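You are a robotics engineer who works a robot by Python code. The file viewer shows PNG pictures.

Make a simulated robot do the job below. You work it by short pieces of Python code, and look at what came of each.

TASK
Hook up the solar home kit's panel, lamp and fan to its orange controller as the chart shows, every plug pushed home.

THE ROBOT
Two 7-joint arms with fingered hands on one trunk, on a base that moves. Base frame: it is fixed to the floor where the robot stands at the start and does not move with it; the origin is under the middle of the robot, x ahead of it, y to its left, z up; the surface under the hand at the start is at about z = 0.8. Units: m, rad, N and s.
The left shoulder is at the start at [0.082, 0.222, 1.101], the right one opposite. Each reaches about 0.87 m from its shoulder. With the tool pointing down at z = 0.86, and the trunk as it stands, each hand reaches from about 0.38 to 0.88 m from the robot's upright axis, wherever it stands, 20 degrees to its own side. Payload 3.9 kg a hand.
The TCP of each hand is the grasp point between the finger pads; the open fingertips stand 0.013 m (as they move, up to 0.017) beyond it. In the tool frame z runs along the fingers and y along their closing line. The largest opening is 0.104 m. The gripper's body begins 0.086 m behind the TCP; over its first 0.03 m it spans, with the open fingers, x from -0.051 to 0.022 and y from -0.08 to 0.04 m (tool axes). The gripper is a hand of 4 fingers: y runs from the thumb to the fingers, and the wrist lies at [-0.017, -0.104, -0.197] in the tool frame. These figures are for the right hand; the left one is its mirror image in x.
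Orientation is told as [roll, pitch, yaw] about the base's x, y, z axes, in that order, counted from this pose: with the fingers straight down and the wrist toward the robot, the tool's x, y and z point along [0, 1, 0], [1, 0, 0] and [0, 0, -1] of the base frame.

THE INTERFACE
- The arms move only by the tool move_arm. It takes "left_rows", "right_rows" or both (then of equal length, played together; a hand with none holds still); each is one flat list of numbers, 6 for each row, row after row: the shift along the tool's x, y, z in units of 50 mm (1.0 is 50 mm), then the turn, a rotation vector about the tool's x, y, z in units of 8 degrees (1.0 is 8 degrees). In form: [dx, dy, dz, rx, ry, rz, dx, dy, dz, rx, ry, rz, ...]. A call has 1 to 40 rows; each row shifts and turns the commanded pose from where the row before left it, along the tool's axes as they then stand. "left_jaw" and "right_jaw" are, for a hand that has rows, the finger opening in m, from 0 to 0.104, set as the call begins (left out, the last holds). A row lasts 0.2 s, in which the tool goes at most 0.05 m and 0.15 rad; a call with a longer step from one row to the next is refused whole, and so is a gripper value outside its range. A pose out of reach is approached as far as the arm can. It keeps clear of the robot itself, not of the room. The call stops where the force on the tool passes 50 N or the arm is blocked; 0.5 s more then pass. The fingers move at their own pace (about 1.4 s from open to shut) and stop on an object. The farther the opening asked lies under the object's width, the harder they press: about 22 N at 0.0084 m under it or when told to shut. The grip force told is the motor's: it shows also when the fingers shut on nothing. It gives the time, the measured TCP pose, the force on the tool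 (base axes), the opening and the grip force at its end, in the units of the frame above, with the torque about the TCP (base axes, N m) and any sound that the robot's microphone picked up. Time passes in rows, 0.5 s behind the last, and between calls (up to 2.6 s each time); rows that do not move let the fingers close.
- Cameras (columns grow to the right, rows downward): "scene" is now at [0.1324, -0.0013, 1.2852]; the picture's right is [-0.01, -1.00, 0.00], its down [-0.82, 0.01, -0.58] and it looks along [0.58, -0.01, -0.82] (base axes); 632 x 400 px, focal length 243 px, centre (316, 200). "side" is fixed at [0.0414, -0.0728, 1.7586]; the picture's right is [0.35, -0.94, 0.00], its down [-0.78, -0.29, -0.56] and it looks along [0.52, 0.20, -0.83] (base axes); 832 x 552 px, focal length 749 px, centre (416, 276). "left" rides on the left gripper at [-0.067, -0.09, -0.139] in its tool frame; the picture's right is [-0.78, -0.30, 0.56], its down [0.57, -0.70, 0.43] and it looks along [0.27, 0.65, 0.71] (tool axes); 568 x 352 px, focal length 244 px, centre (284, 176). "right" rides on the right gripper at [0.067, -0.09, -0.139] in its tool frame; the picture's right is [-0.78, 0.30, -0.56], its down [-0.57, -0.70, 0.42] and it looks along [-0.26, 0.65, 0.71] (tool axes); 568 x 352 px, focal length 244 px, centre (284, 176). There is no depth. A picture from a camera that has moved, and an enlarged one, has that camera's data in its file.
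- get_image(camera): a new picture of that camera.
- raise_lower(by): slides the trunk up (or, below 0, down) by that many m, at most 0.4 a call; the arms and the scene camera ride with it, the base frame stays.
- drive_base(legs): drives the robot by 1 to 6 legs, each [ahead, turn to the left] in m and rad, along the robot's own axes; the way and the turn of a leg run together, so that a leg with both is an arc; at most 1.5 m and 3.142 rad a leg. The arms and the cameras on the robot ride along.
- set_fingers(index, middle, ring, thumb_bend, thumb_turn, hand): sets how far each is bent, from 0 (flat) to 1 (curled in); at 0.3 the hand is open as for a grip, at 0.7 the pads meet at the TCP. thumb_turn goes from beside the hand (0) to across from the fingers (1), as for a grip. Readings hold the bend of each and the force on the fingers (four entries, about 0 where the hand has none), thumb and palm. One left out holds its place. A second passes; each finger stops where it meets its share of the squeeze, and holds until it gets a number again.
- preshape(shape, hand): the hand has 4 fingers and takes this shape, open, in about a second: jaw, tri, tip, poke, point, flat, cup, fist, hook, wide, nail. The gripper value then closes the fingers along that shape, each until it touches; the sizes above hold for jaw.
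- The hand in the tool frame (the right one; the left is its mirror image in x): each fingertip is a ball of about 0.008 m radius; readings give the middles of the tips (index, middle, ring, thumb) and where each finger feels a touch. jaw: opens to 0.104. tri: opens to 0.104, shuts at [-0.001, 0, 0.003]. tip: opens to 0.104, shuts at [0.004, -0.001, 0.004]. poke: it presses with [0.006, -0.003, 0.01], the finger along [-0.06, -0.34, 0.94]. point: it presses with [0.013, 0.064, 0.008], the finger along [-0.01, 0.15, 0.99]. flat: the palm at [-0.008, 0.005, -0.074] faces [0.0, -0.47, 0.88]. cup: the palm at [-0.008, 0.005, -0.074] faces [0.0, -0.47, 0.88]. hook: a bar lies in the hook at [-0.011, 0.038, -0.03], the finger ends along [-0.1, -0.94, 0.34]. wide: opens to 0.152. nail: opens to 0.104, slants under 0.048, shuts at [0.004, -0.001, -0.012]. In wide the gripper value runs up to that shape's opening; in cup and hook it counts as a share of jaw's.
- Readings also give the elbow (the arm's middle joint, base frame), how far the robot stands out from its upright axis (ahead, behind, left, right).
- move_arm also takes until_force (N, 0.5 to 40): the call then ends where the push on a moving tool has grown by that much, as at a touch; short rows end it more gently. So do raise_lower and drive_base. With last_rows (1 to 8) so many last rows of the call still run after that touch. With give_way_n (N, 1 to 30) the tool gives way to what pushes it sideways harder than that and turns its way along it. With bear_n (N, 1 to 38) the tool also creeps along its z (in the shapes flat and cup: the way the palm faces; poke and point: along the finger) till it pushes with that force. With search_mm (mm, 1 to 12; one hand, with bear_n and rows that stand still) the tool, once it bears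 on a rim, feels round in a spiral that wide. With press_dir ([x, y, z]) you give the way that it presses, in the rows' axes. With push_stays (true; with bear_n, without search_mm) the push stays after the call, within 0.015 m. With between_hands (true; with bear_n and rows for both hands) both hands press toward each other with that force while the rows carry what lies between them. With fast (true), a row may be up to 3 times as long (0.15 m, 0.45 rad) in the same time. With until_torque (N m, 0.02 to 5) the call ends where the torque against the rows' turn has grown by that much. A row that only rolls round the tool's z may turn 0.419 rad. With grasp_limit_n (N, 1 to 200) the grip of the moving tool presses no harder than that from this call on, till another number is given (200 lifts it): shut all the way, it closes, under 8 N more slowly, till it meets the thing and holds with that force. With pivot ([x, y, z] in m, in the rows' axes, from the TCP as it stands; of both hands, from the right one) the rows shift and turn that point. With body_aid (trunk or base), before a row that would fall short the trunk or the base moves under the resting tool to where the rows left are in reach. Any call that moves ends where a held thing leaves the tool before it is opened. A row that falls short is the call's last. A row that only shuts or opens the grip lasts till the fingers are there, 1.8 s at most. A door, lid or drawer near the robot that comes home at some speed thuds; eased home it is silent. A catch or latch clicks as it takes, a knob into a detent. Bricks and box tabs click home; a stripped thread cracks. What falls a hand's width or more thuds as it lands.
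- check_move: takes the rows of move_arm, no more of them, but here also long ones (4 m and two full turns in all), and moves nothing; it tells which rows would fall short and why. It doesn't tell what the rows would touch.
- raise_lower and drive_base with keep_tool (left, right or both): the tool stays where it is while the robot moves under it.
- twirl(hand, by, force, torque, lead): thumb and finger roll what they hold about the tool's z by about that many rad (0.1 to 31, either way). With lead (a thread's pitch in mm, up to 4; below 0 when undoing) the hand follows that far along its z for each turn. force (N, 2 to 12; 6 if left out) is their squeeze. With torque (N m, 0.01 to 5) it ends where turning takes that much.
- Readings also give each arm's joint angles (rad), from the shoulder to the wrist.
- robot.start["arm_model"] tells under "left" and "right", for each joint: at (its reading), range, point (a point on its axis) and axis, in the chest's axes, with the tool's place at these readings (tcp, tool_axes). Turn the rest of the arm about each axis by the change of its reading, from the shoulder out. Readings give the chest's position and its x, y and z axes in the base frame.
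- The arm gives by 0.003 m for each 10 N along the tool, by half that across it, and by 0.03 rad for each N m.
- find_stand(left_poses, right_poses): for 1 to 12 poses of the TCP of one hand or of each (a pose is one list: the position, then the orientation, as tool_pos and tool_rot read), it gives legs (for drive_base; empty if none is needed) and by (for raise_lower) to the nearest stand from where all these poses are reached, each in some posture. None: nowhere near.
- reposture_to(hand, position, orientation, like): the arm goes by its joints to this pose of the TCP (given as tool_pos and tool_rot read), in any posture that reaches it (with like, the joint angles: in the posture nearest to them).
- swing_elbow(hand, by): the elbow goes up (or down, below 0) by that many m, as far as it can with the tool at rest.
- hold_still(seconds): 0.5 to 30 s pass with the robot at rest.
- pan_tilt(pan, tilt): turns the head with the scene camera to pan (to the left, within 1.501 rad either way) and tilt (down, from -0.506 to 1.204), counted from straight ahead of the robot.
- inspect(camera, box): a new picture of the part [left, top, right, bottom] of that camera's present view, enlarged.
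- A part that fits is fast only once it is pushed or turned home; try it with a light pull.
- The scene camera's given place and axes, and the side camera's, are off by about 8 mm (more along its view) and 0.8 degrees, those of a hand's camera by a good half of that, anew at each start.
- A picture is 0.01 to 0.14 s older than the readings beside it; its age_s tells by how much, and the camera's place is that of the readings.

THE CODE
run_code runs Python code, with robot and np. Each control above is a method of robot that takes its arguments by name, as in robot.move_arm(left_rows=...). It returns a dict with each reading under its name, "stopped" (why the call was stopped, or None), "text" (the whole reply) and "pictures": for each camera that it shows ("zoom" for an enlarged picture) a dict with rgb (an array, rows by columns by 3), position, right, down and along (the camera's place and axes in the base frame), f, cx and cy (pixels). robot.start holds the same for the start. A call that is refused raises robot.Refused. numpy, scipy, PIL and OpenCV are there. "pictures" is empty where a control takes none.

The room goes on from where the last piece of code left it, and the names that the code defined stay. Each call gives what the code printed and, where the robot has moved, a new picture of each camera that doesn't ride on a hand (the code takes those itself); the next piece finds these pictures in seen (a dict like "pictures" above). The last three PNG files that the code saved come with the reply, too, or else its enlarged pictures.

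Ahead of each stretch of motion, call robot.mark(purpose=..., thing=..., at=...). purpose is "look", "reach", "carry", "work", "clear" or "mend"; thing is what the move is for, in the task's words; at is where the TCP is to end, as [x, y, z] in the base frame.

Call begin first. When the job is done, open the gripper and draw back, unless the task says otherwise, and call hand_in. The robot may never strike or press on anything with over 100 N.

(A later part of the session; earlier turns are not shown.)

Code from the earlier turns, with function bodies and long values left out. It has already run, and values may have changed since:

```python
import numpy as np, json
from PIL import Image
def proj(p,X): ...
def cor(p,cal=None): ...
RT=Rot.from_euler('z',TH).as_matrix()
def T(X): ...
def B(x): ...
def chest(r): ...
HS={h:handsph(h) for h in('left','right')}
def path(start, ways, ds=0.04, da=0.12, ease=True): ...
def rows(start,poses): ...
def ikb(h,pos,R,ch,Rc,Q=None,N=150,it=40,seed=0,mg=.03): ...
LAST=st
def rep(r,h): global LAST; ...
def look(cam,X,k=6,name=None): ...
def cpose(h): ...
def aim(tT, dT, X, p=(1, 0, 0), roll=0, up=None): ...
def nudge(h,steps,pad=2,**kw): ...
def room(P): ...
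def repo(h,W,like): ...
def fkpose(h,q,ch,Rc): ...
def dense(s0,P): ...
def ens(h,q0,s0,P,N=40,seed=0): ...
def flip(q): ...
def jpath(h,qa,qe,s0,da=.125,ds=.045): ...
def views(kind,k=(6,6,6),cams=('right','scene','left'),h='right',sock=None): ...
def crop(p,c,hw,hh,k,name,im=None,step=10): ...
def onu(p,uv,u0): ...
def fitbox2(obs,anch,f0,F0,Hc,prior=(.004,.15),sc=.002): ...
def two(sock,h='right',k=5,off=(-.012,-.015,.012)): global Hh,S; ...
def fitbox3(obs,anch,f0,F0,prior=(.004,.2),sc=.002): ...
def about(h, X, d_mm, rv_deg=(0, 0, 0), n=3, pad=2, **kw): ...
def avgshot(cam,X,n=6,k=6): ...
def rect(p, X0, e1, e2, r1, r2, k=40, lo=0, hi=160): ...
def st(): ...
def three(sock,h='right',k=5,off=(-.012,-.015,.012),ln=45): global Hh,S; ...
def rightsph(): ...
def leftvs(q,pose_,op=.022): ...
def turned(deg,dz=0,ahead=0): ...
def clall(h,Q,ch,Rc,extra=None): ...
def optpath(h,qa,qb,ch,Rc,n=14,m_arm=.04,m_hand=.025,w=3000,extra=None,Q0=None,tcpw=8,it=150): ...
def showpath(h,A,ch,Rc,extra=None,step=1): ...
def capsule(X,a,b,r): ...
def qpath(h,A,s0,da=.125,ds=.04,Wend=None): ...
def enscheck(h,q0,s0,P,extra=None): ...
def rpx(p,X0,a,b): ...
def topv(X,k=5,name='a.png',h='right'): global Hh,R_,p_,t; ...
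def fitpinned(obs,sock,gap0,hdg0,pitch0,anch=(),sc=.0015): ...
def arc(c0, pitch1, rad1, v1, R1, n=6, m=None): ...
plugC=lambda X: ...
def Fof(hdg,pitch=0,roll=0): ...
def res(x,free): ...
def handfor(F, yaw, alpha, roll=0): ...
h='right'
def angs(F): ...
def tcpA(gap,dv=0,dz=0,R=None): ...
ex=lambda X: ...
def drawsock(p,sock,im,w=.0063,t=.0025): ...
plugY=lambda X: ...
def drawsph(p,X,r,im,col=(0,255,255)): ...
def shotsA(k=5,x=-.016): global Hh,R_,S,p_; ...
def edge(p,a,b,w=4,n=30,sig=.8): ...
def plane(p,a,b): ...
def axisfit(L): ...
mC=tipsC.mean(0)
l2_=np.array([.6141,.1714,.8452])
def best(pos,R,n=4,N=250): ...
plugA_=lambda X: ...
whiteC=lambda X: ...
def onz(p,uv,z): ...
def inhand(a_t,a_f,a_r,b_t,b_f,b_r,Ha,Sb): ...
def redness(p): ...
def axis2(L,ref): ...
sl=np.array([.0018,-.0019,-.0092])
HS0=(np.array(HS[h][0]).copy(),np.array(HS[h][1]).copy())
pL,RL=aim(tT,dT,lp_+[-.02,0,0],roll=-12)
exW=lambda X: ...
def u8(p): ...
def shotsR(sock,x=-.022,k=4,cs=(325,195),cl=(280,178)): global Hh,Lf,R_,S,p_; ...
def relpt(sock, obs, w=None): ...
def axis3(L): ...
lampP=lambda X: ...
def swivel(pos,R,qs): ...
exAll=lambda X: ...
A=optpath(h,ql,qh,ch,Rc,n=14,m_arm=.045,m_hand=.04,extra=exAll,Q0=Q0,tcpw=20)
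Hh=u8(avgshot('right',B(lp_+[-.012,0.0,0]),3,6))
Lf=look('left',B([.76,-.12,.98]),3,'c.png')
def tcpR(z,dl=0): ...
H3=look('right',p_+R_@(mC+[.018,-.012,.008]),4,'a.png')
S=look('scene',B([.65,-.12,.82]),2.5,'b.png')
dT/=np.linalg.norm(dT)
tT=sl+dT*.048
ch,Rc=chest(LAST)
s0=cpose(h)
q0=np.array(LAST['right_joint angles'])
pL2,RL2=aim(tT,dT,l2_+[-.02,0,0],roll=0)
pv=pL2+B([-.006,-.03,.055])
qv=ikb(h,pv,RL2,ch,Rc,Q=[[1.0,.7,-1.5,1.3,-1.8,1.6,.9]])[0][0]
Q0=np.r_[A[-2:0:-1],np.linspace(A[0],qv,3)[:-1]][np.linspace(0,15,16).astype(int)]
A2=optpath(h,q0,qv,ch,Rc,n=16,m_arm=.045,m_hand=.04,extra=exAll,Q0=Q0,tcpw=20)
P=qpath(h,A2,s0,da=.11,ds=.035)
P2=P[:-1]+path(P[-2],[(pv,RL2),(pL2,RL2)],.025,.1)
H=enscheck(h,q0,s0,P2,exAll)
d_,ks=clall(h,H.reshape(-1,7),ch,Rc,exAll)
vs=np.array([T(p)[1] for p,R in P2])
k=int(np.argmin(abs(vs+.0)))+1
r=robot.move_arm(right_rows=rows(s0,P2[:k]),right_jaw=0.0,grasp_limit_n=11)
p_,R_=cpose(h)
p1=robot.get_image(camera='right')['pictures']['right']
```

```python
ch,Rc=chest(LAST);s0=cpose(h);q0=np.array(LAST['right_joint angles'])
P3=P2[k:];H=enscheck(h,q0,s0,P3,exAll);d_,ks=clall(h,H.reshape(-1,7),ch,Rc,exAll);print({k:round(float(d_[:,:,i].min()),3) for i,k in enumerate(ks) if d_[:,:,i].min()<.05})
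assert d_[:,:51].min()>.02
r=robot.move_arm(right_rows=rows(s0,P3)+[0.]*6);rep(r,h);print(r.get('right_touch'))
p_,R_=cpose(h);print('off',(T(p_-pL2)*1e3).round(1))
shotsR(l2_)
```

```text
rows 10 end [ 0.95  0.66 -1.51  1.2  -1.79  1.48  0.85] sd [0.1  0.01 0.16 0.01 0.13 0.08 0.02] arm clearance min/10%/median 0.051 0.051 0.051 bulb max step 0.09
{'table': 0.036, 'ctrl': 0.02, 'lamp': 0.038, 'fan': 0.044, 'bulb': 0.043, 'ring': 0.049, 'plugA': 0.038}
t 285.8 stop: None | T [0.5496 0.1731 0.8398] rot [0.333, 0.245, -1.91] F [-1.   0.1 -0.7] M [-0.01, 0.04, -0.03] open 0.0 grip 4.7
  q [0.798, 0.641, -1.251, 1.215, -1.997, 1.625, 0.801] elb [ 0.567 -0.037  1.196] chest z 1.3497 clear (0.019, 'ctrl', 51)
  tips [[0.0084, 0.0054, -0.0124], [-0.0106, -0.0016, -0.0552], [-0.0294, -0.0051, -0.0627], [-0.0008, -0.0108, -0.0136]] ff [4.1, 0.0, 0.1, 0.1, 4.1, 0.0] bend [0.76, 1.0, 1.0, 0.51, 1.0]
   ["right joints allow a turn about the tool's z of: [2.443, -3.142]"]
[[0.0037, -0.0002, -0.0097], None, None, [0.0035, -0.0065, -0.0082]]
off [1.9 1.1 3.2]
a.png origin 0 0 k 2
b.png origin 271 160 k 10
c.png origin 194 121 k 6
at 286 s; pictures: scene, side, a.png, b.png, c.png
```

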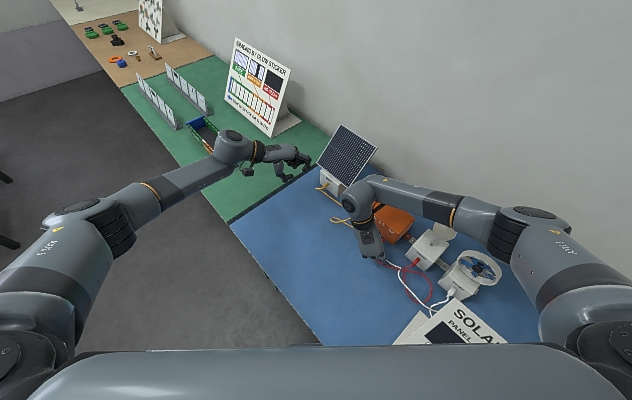

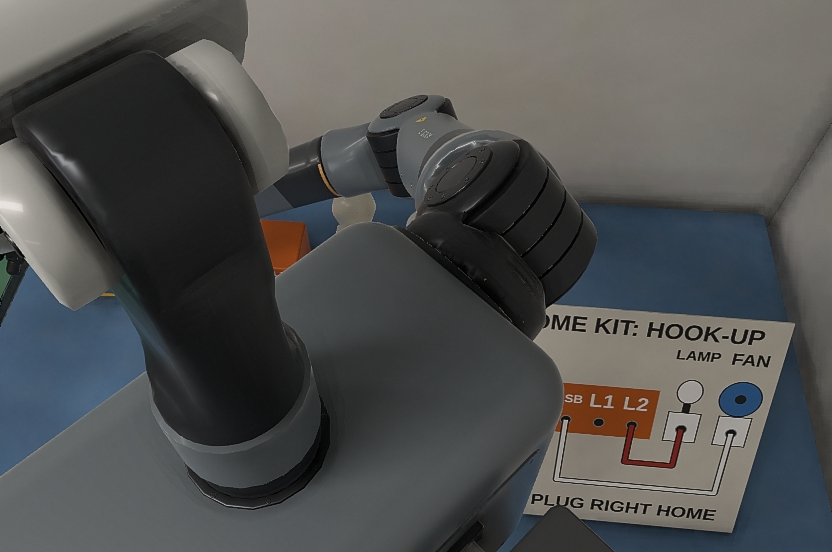

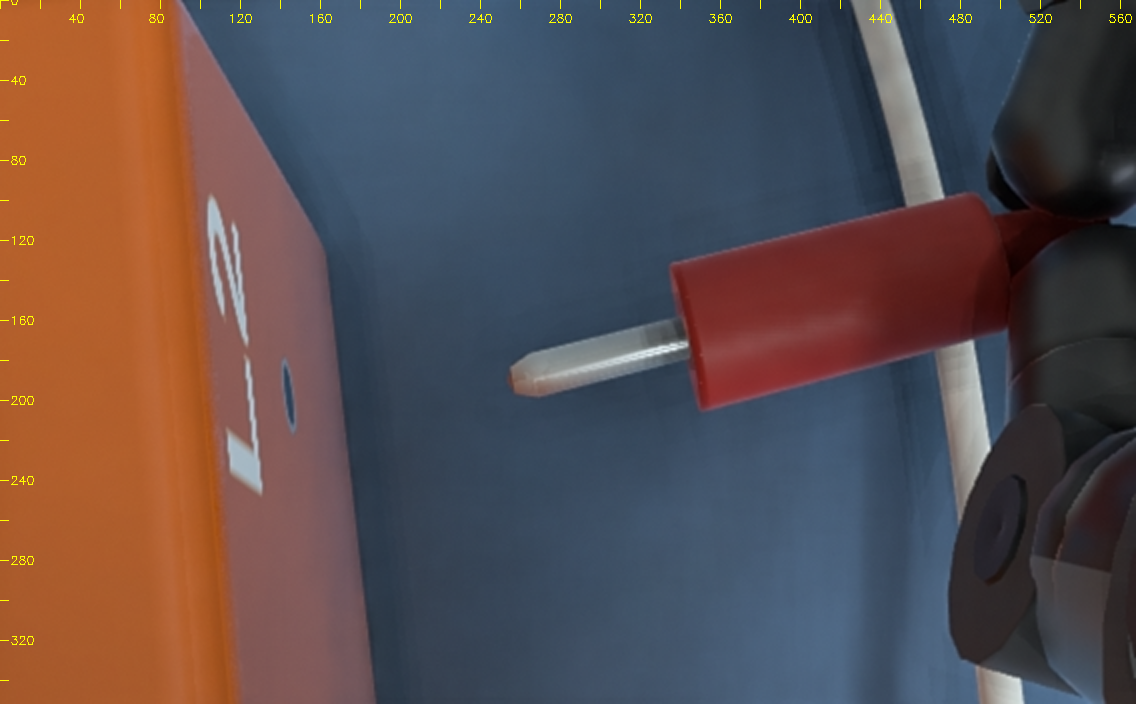

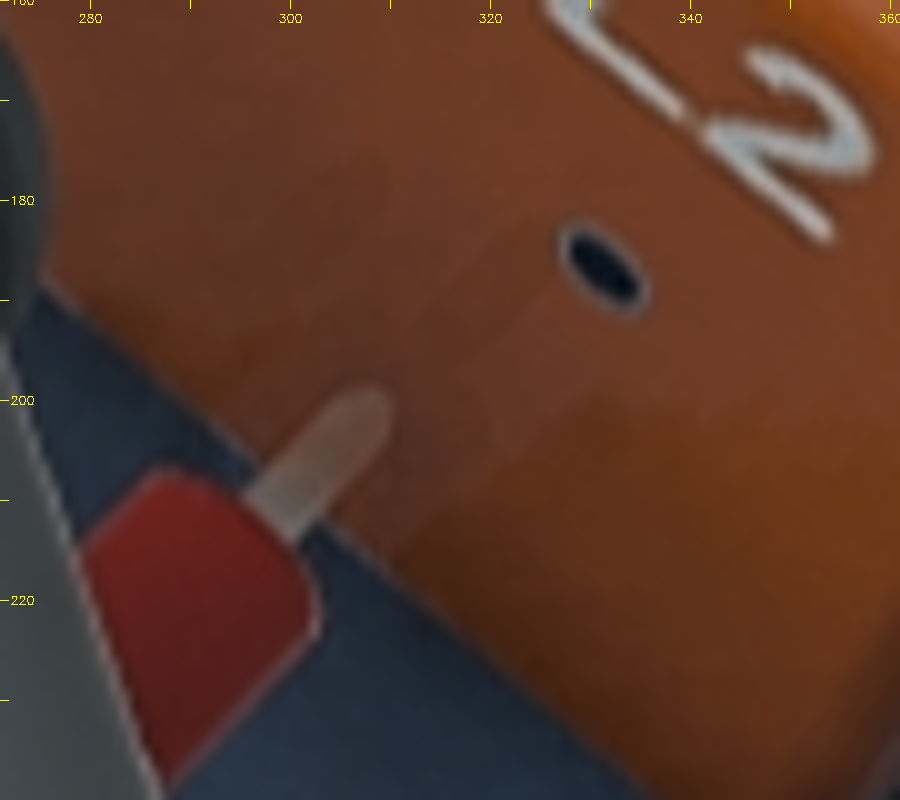

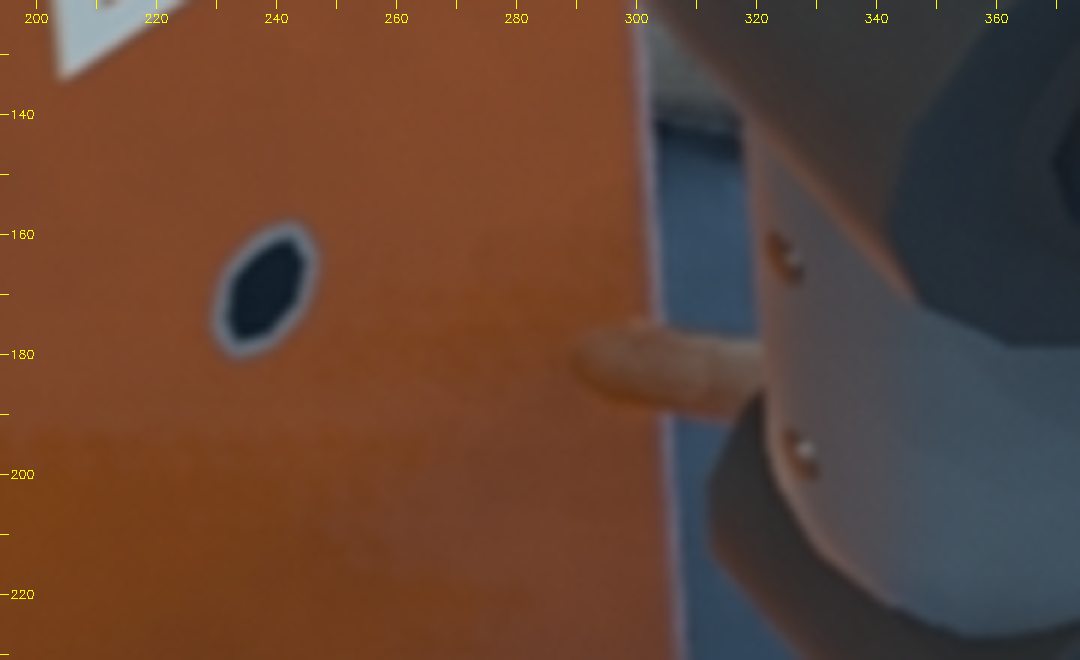

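```python
tip=relpt(l2_,[(Hh,(144.3,197.5),(256,189.5)),(S,(331.3,186.8),(308.8,200)),(Lf,(238.2,169.3),(291,180.3))])
fr=relpt(l2_,[(Hh,(144.3,197.5),(343.5,168.5)),(S,(331.3,186.8),(293.2,216))])
ax=axis3([(Hh,(345,130),(475,99),4),(Hh,(358,204),(495,167),4),(Lf,(307,176.2),(319,177.6),2),(S,(285,208),(280,213.3),3.1),(S,(301.5,225),(289,238),3.1)])
```

```text
rel mm [-16.5   2.8   2.3] res [-0.2  0.4  0.2 -0.1  0.3 -0. ]
rel mm [-30.4   2.4   2.4] res [0.1 0.1 0.2 0. ]
right [344.9 129.7] [474.9  98.7] 0.22 [-0.039  0.978 -0.206]
right [358. 204.] [495.  167.1] 0.34 [-0.046  0.99  -0.134]
left [307.  176.4] [319.  177.7] 0.09 [-0.095  0.574 -0.814]
scene [285.3 208.3] [280.2 213.5] 0.03 [-0.032  0.989  0.146]
scene [301.3 224.8] [289. 238.] 0.04 [-0.04   0.991  0.125]
hdg 1.9 pitch -4.0 [ 0.5 -0.2 -1.1 -0.5 -0.9]
at 286 s; pictures: none, as the robot has not moved
```

```python
r=about(h,B(l2_+tip),[13.3,-2.8,-2.0],(0,-1.3,-2.1),n=3,pad=2);print(r.get('right_touch'))
shotsR(l2_,x=-.02,k=5)
```

```text
hand clearance [('ctrl', 0.005), ('table', 0.036), ('lamp', 0.068)]
t 286.9 stop: None | T [0.5644 0.1713 0.8347] rot [0.351, 0.264, -1.943] F [-0.6  1.1  1. ] M [0.03, -0.02, -0.01] open 0.0 grip 4.8
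  q [0.799, 0.642, -1.246, 1.175, -2.004, 1.606, 0.806] elb [ 0.565 -0.035  1.196] chest z 1.3497 clear (0.004, 'ctrl', 51)
  tips [[0.0084, 0.0054, -0.0124], [-0.0106, -0.0016, -0.0552], [-0.0294, -0.0051, -0.0627], [-0.0008, -0.0108, -0.0136]] ff [4.1, 0.1, 0.0, 0.0, 4.1, 0.0] bend [0.76, 1.0, 1.0, 0.51, 1.0]
   ["right joints allow a turn about the tool's z of: [2.443, -3.316]"]
[[0.0041, -0.0001, -0.0099], None, None, [0.0033, -0.0051, -0.0078]]
a.png origin 0 0 k 2
b.png origin 271 160 k 10
c.png origin 194 121 k 6
at 287 s; pictures: scene, side, a.png, b.png, c.png
```

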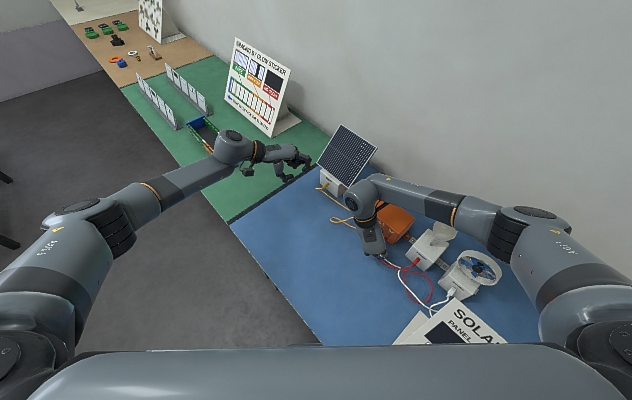

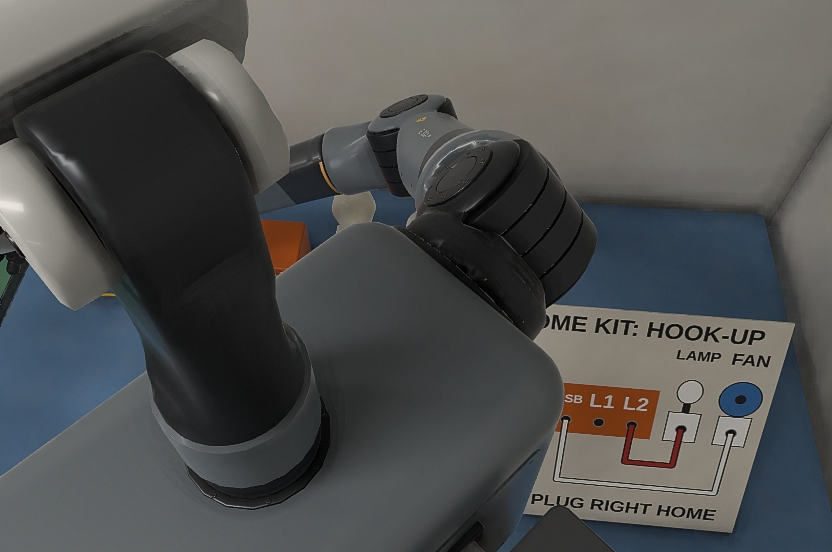

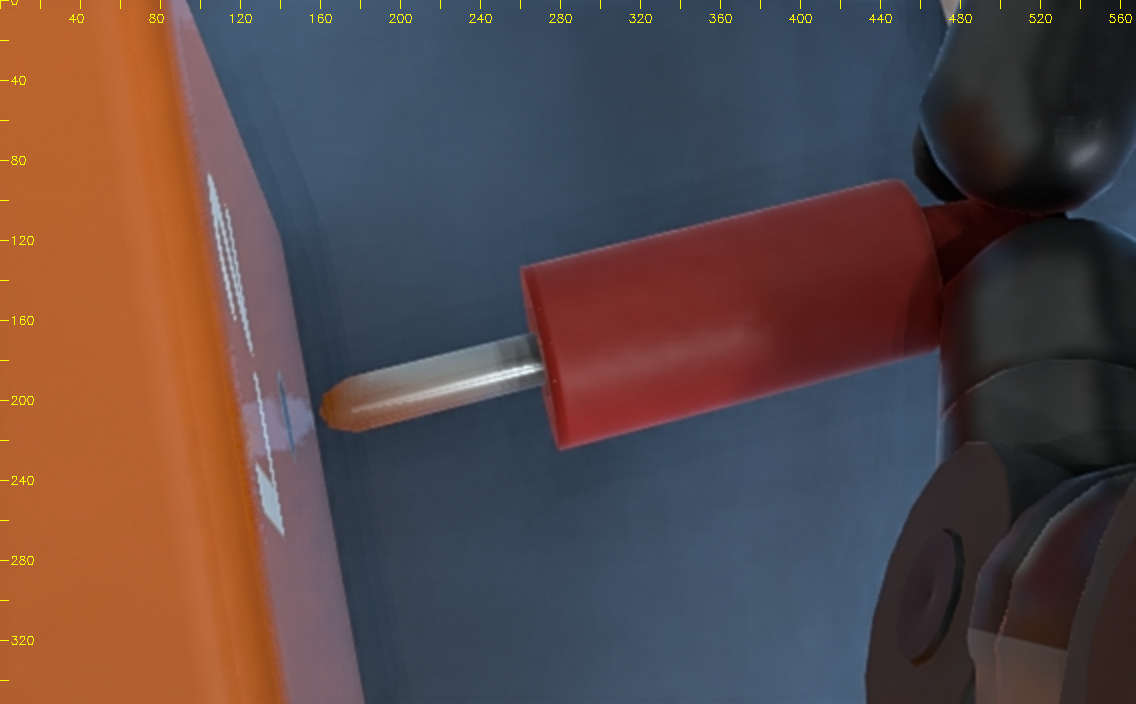

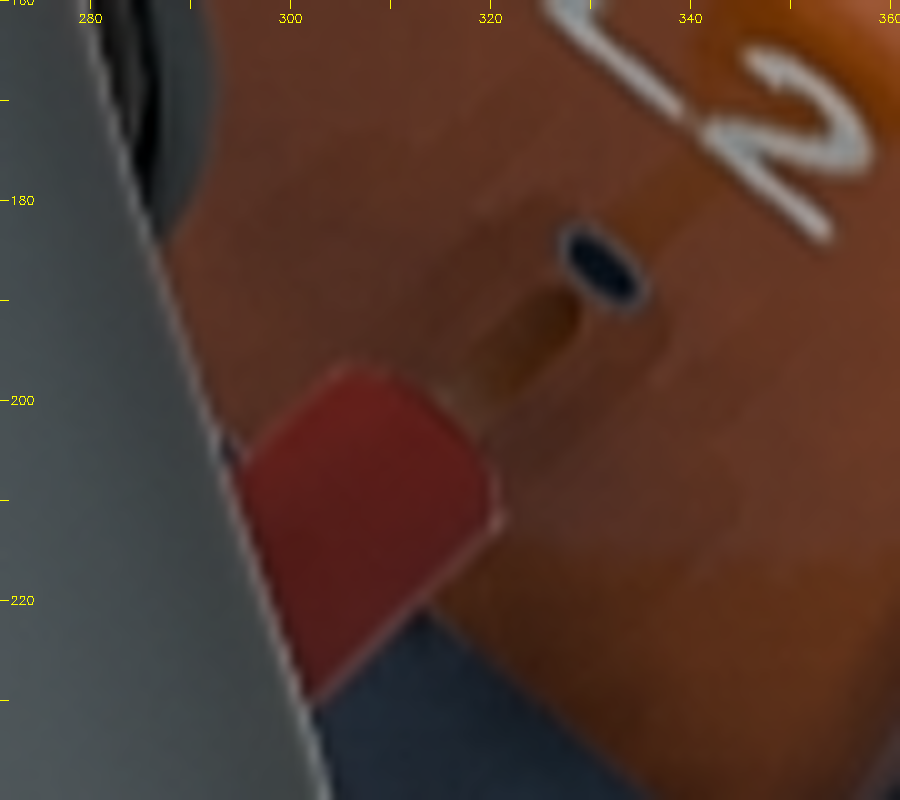

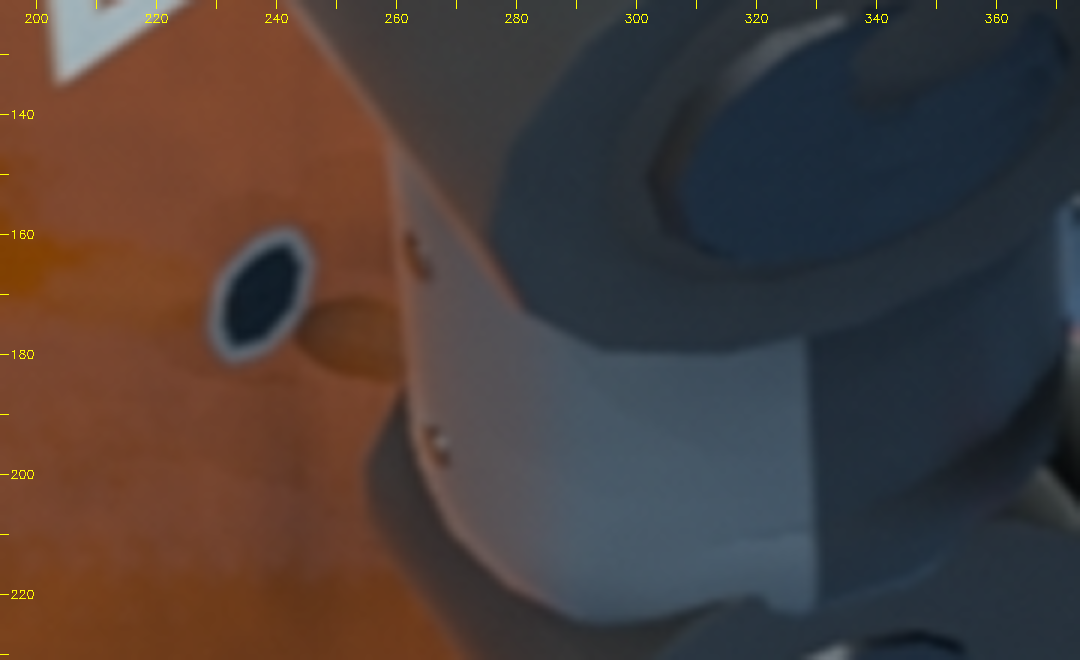

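```python
tip=relpt(l2_,[(Hh,(143.3,207.5),(161,205.5)),(S,(331.2,186.8),(328.2,189.7)),(Lf,(237.5,170),(244.5,175.8))])
ax=axis3([(Hh,(272,131),(435,91.5),4),(Hh,(290,222.5),(450,179),4),(S,(303,198.3),(296.5,204.5),3.1),(S,(319.5,214.3),(304,229),3.1)])
assert abs(tip[1:]).max()<.0022
dv,dz=-tip[1]*1e3,-tip[2]*1e3
robot.mark(purpose='work',thing="controller's red plug",at=[float(x) for x in p_+B([.016,0,0])])
r=nudge(h,[[.2,dv,dz],[.6,dv,dz],[2,dv,dz],[3.5,dv,dz+.2],[5,dv,dz+.3],[7,dv,dz+.4],[9,dv,dz+.5],[11,dv,dz+.5]],pad=2,until_force=3);print(r.get('right_touch'))
shotsR(l2_,x=-.02,k=5)
```

```text
rel mm [-2.   0.1 -1.2] res [-0.2  0.3 -0.1  0.2  0.2 -0.1]
right [272. 131.] [435.1  91.9] 0.05 [-0.001  0.979 -0.204]
right [290.  222.6] [450.3 180.2] 0.05 [-0.005  0.991 -0.132]
scene [303.1 198.4] [296.6 204.6] 0.08 [0.004 0.987 0.162]
scene [318.3 213.2] [304.6 229.5] 0.39 [-0.083  0.992  0.098]
hdg 1.7 pitch 8.8 [-0.2  0.3  3.3 -2.1]
t 289.1 stop: stopped in row 8 (right hand): the force on the tool changed by as much as was asked; the commanded pose now lies on the row's line, as far along as the tool got | T [0.5715 0.1696 0.8362] rot [0.353, 0.264, -1.943] F [ 0.6 -0.5  0.2] M [-0.01, 0.01, 0.02] open 0.0 grip 7.4
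  q [0.801, 0.651, -1.246, 1.168, -2.0, 1.604, 0.791] elb [ 0.568 -0.036  1.198] chest z 1.3497 clear (-0.003, 'ctrl', 51)
  tips [[0.0083, 0.0041, -0.0125], [-0.0109, -0.003, -0.0569], [-0.0296, -0.0047, -0.0642], [-0.0008, -0.0102, -0.0122]] ff [5.7, 0.1, 0.0, 0.0, 5.4, 0.1] bend [0.76, 1.0, 1.0, 0.52, 1.0]
   ["right joints allow a turn about the tool's z of: [2.443, -3.142]", "stopped in row 8 (right hand): the force on the tool changed by as much as was asked; the commanded pose now lies on the row's line, as far along as the tool got"]
  moved mm [ 9.3 -1.8  0.3]
[[0.0037, -0.0001, -0.01], None, None, [0.0026, -0.0064, -0.0075]]
a.png origin 0 0 k 2
b.png origin 271 160 k 10
c.png origin 194 121 k 6
at 289 s; pictures: scene, side, a.png, b.png, c.png
```

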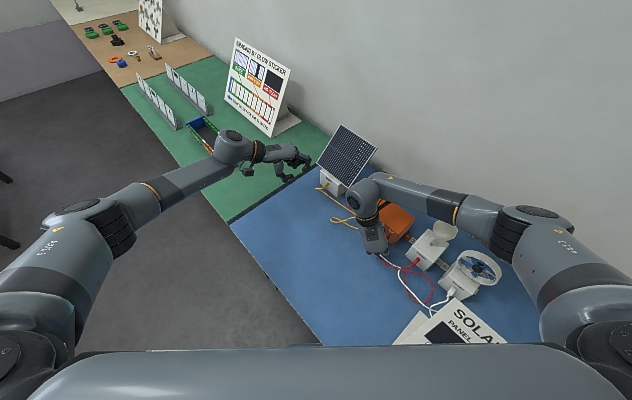

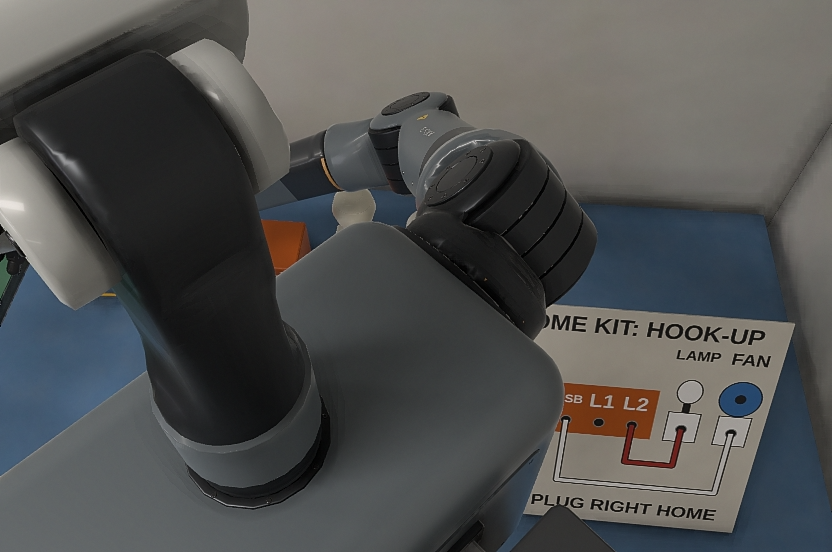

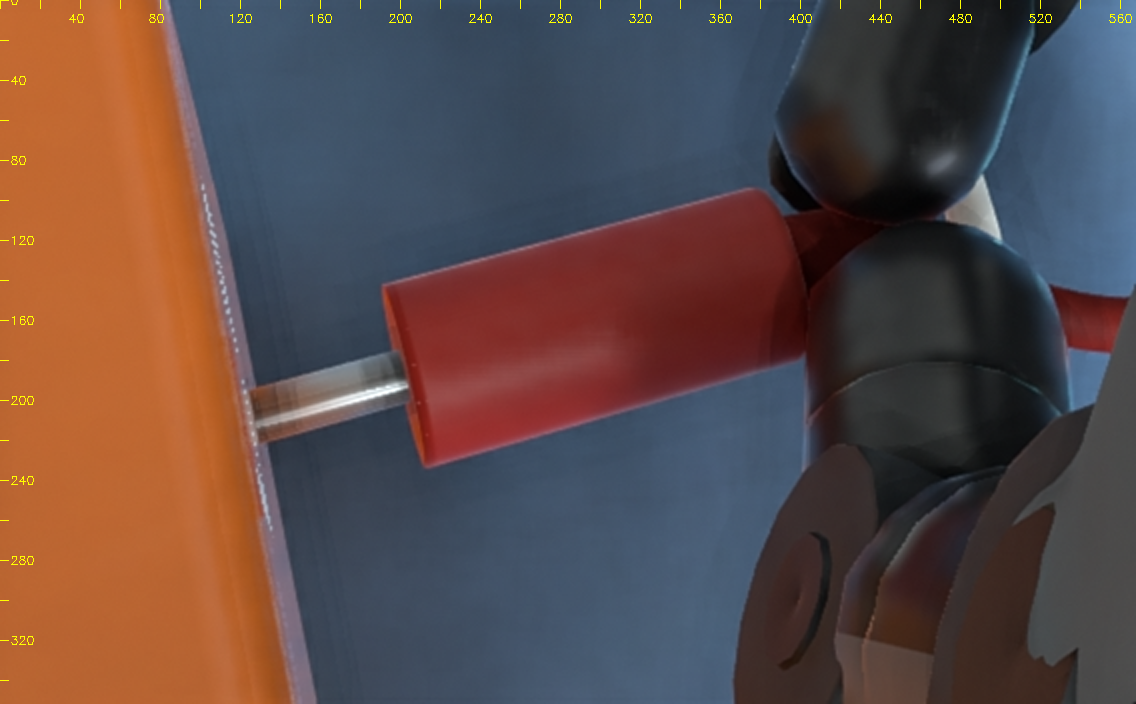

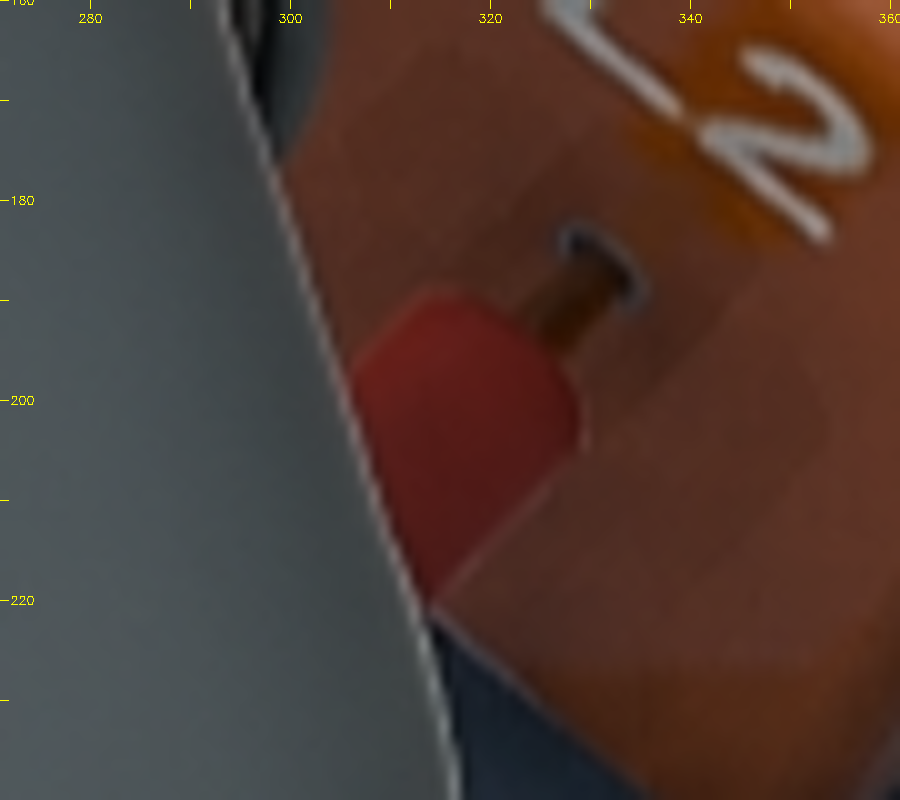

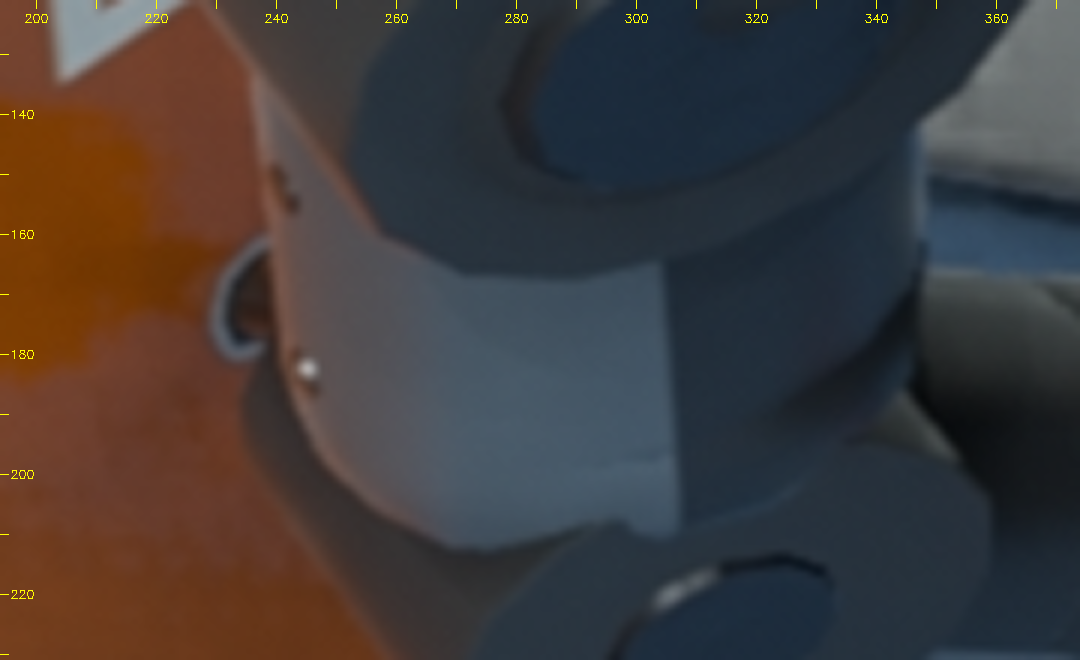

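```python
ax=axis3([(Hh,(203,139.5),(365,96),4),(Hh,(223,231),(385,184.5),4),(S,(312,190.5),(307,196),3.1)]);print(T(np.array(Hh['position']))-l2_)
r=nudge(h,[[.8,.5,1],[2,.9,1.8],[3.5,1,2.2],[5,1,2.3],[6.5,1,2.4],[8,1,2.4],[10,1,2.4]],pad=2,until_force=9,right_jaw=0.0,grasp_limit_n=12);print(r.get('right_touch'))
shotsR(l2_,x=-.02,k=5)
```

```text
right [203.  139.4] [365.2  96.6] 0.07 [-0.021  0.98  -0.198]
right [223.1 231.4] [384.9 184.3] 0.07 [-0.026  0.992 -0.125]
scene [312.  190.5] [306.5 195.5] 0.11 [0.022 0.985 0.172]
hdg 0.7 pitch -3.8 [ 0.2 -0.3  1.4]
[-0.0026  0.0266  0.1614]
t 291.1 stop: None | T [0.5761 0.1734 0.8383] rot [0.348, 0.261, -1.943] F [-8.4 -2.2 -1. ] M [0.02, -0.04, -0.14] open 0.0 grip 12.2
  q [0.81, 0.651, -1.241, 1.152, -1.991, 1.609, 0.773] elb [ 0.566 -0.036  1.201] chest z 1.3501 clear (-0.008, 'ctrl', 51)
  tips [[0.0081, 0.0054, -0.0121], [-0.0104, -0.0023, -0.0561], [-0.0296, -0.0047, -0.0642], [-0.0017, -0.0091, -0.0137]] ff [15.0, 0.0, 0.0, 0.0, 8.2, 0.0] bend [0.76, 1.0, 1.0, 0.53, 1.0]
   ["right joints allow a turn about the tool's z of: [2.443, -3.142]"]
  moved mm [3.2 3.5 4.3]
[[0.0073, -0.0003, -0.007], None, None, [0.0016, -0.0042, -0.0075]]
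a.png origin 0 0 k 2
b.png origin 271 160 k 10
c.png origin 194 121 k 6
at 291 s; pictures: scene, side, a.png, b.png, c.png
```

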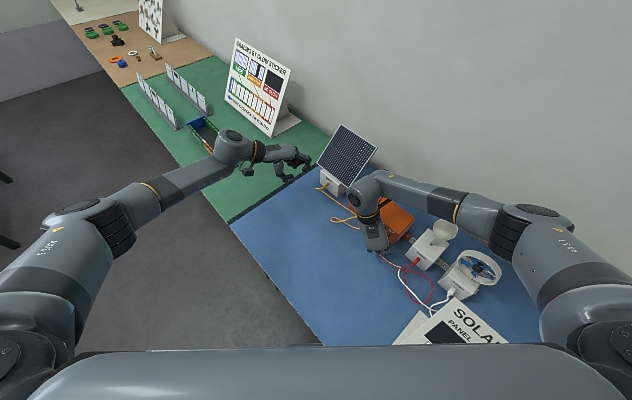

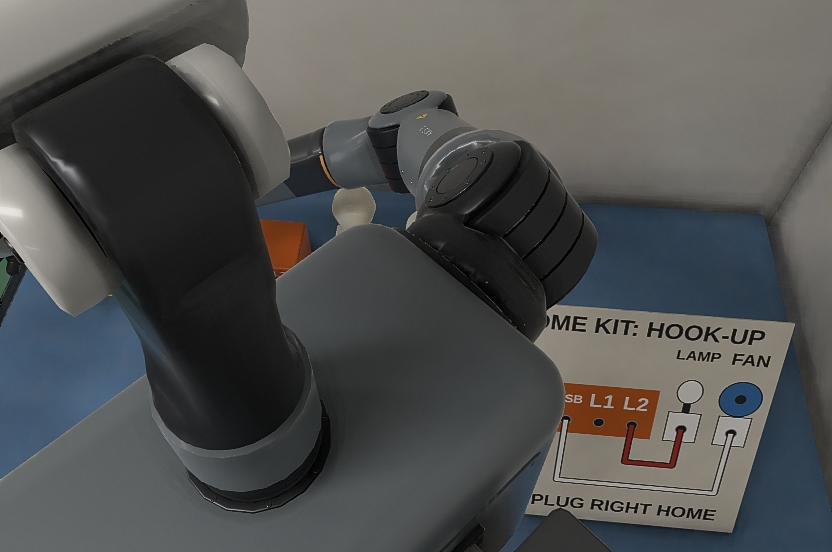

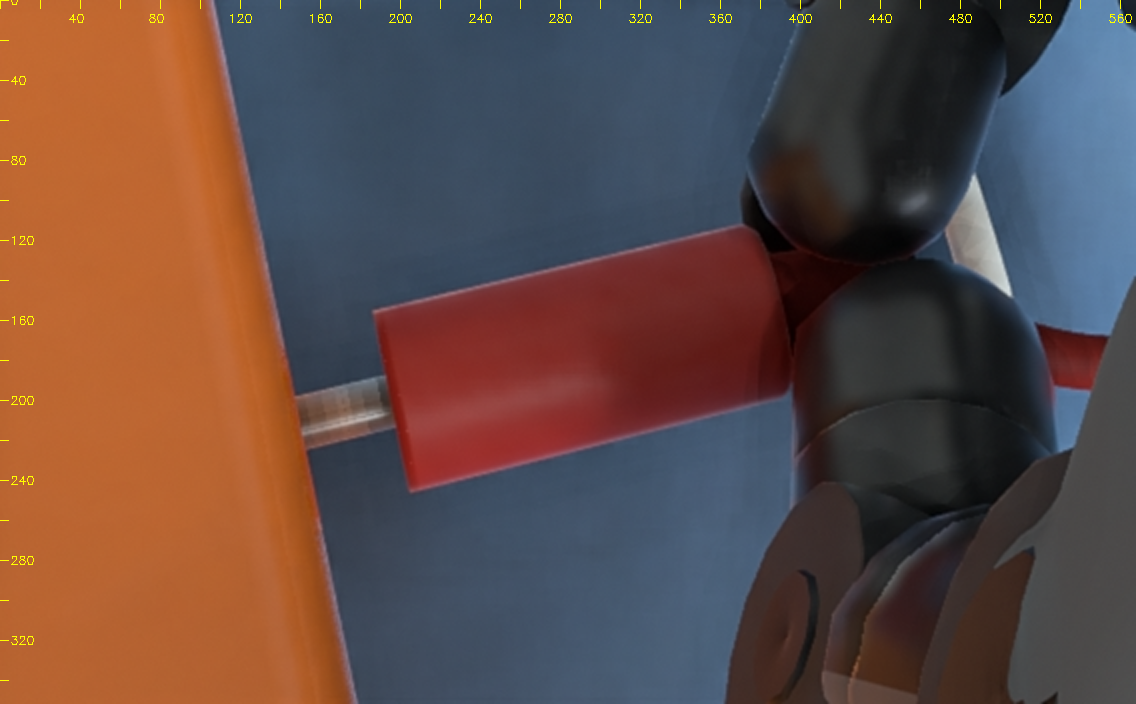

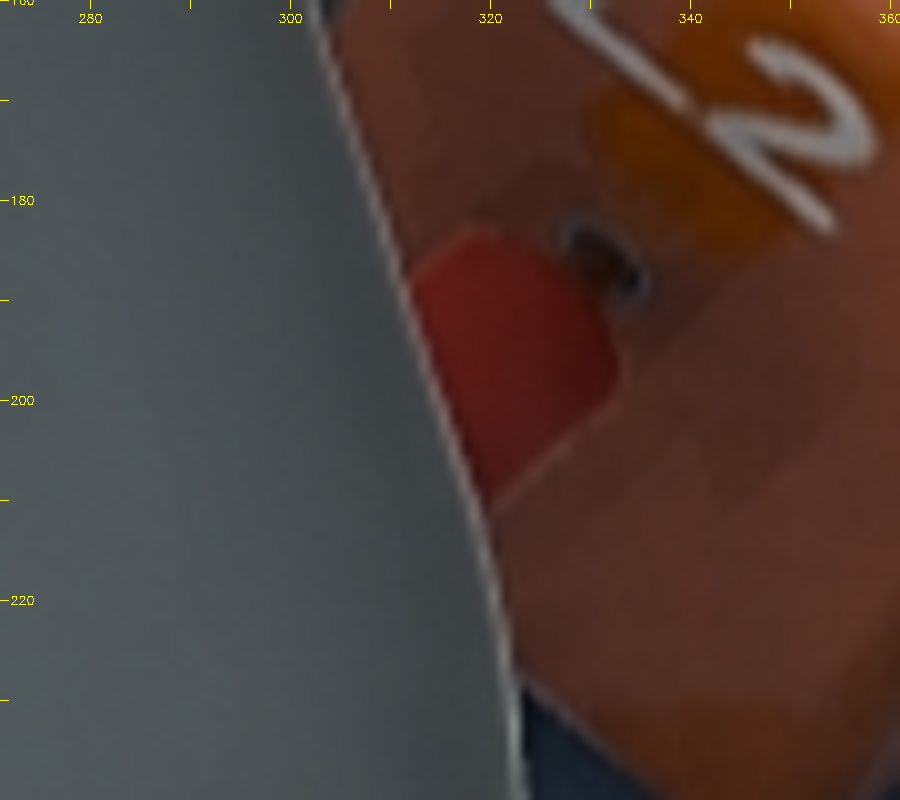

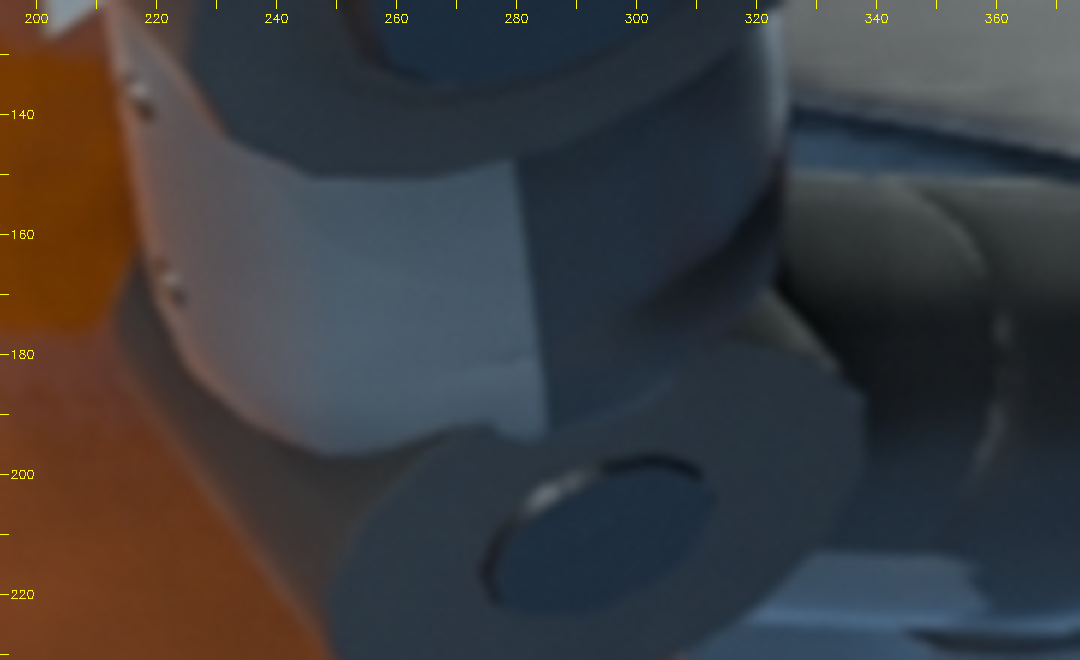

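```python
r=nudge(h,[[1.5,-.4,-.3],[3,-.7,-.5],[4.5,-.8,-.5],[6,-.8,-.5],[7.5,-.8,-.5],[9,-.8,-.5],[10.3,-.8,-.5]],pad=2,until_force=11);print(r.get('right_touch'))
shotsR(l2_,x=-.02,k=5)
```

```text
t 293.1 stop: None | T [0.5836 0.1709 0.838 ] rot [0.348, 0.261, -1.943] F [-10.1  -2.2  -2.3] M [0.03, -0.05, -0.07] open 0.0 grip 11.8
  q [0.812, 0.658, -1.241, 1.134, -1.99, 1.602, 0.75] elb [ 0.572 -0.036  1.2  ] chest z 1.3505 clear (-0.016, 'ctrl', 51)
  tips [[0.0078, 0.0051, -0.011], [-0.0104, -0.0023, -0.0561], [-0.0296, -0.0047, -0.0642], [-0.0031, -0.0076, -0.0144]] ff [14.2, 0.0, 0.0, 0.0, 11.6, 0.0] bend [0.76, 1.0, 1.0, 0.54, 1.0]
   ["right joints allow a turn about the tool's z of: [2.443, -3.142]", 'heard: snap']
  moved mm [ 7.9 -2.3 -0.3]
[[0.0069, 0.0012, -0.0064], None, None, [0.0011, -0.0045, -0.0081]]
a.png origin 0 0 k 2
b.png origin 271 160 k 10
c.png origin 194 121 k 6
at 293 s; pictures: scene, side, a.png, b.png, c.png
```

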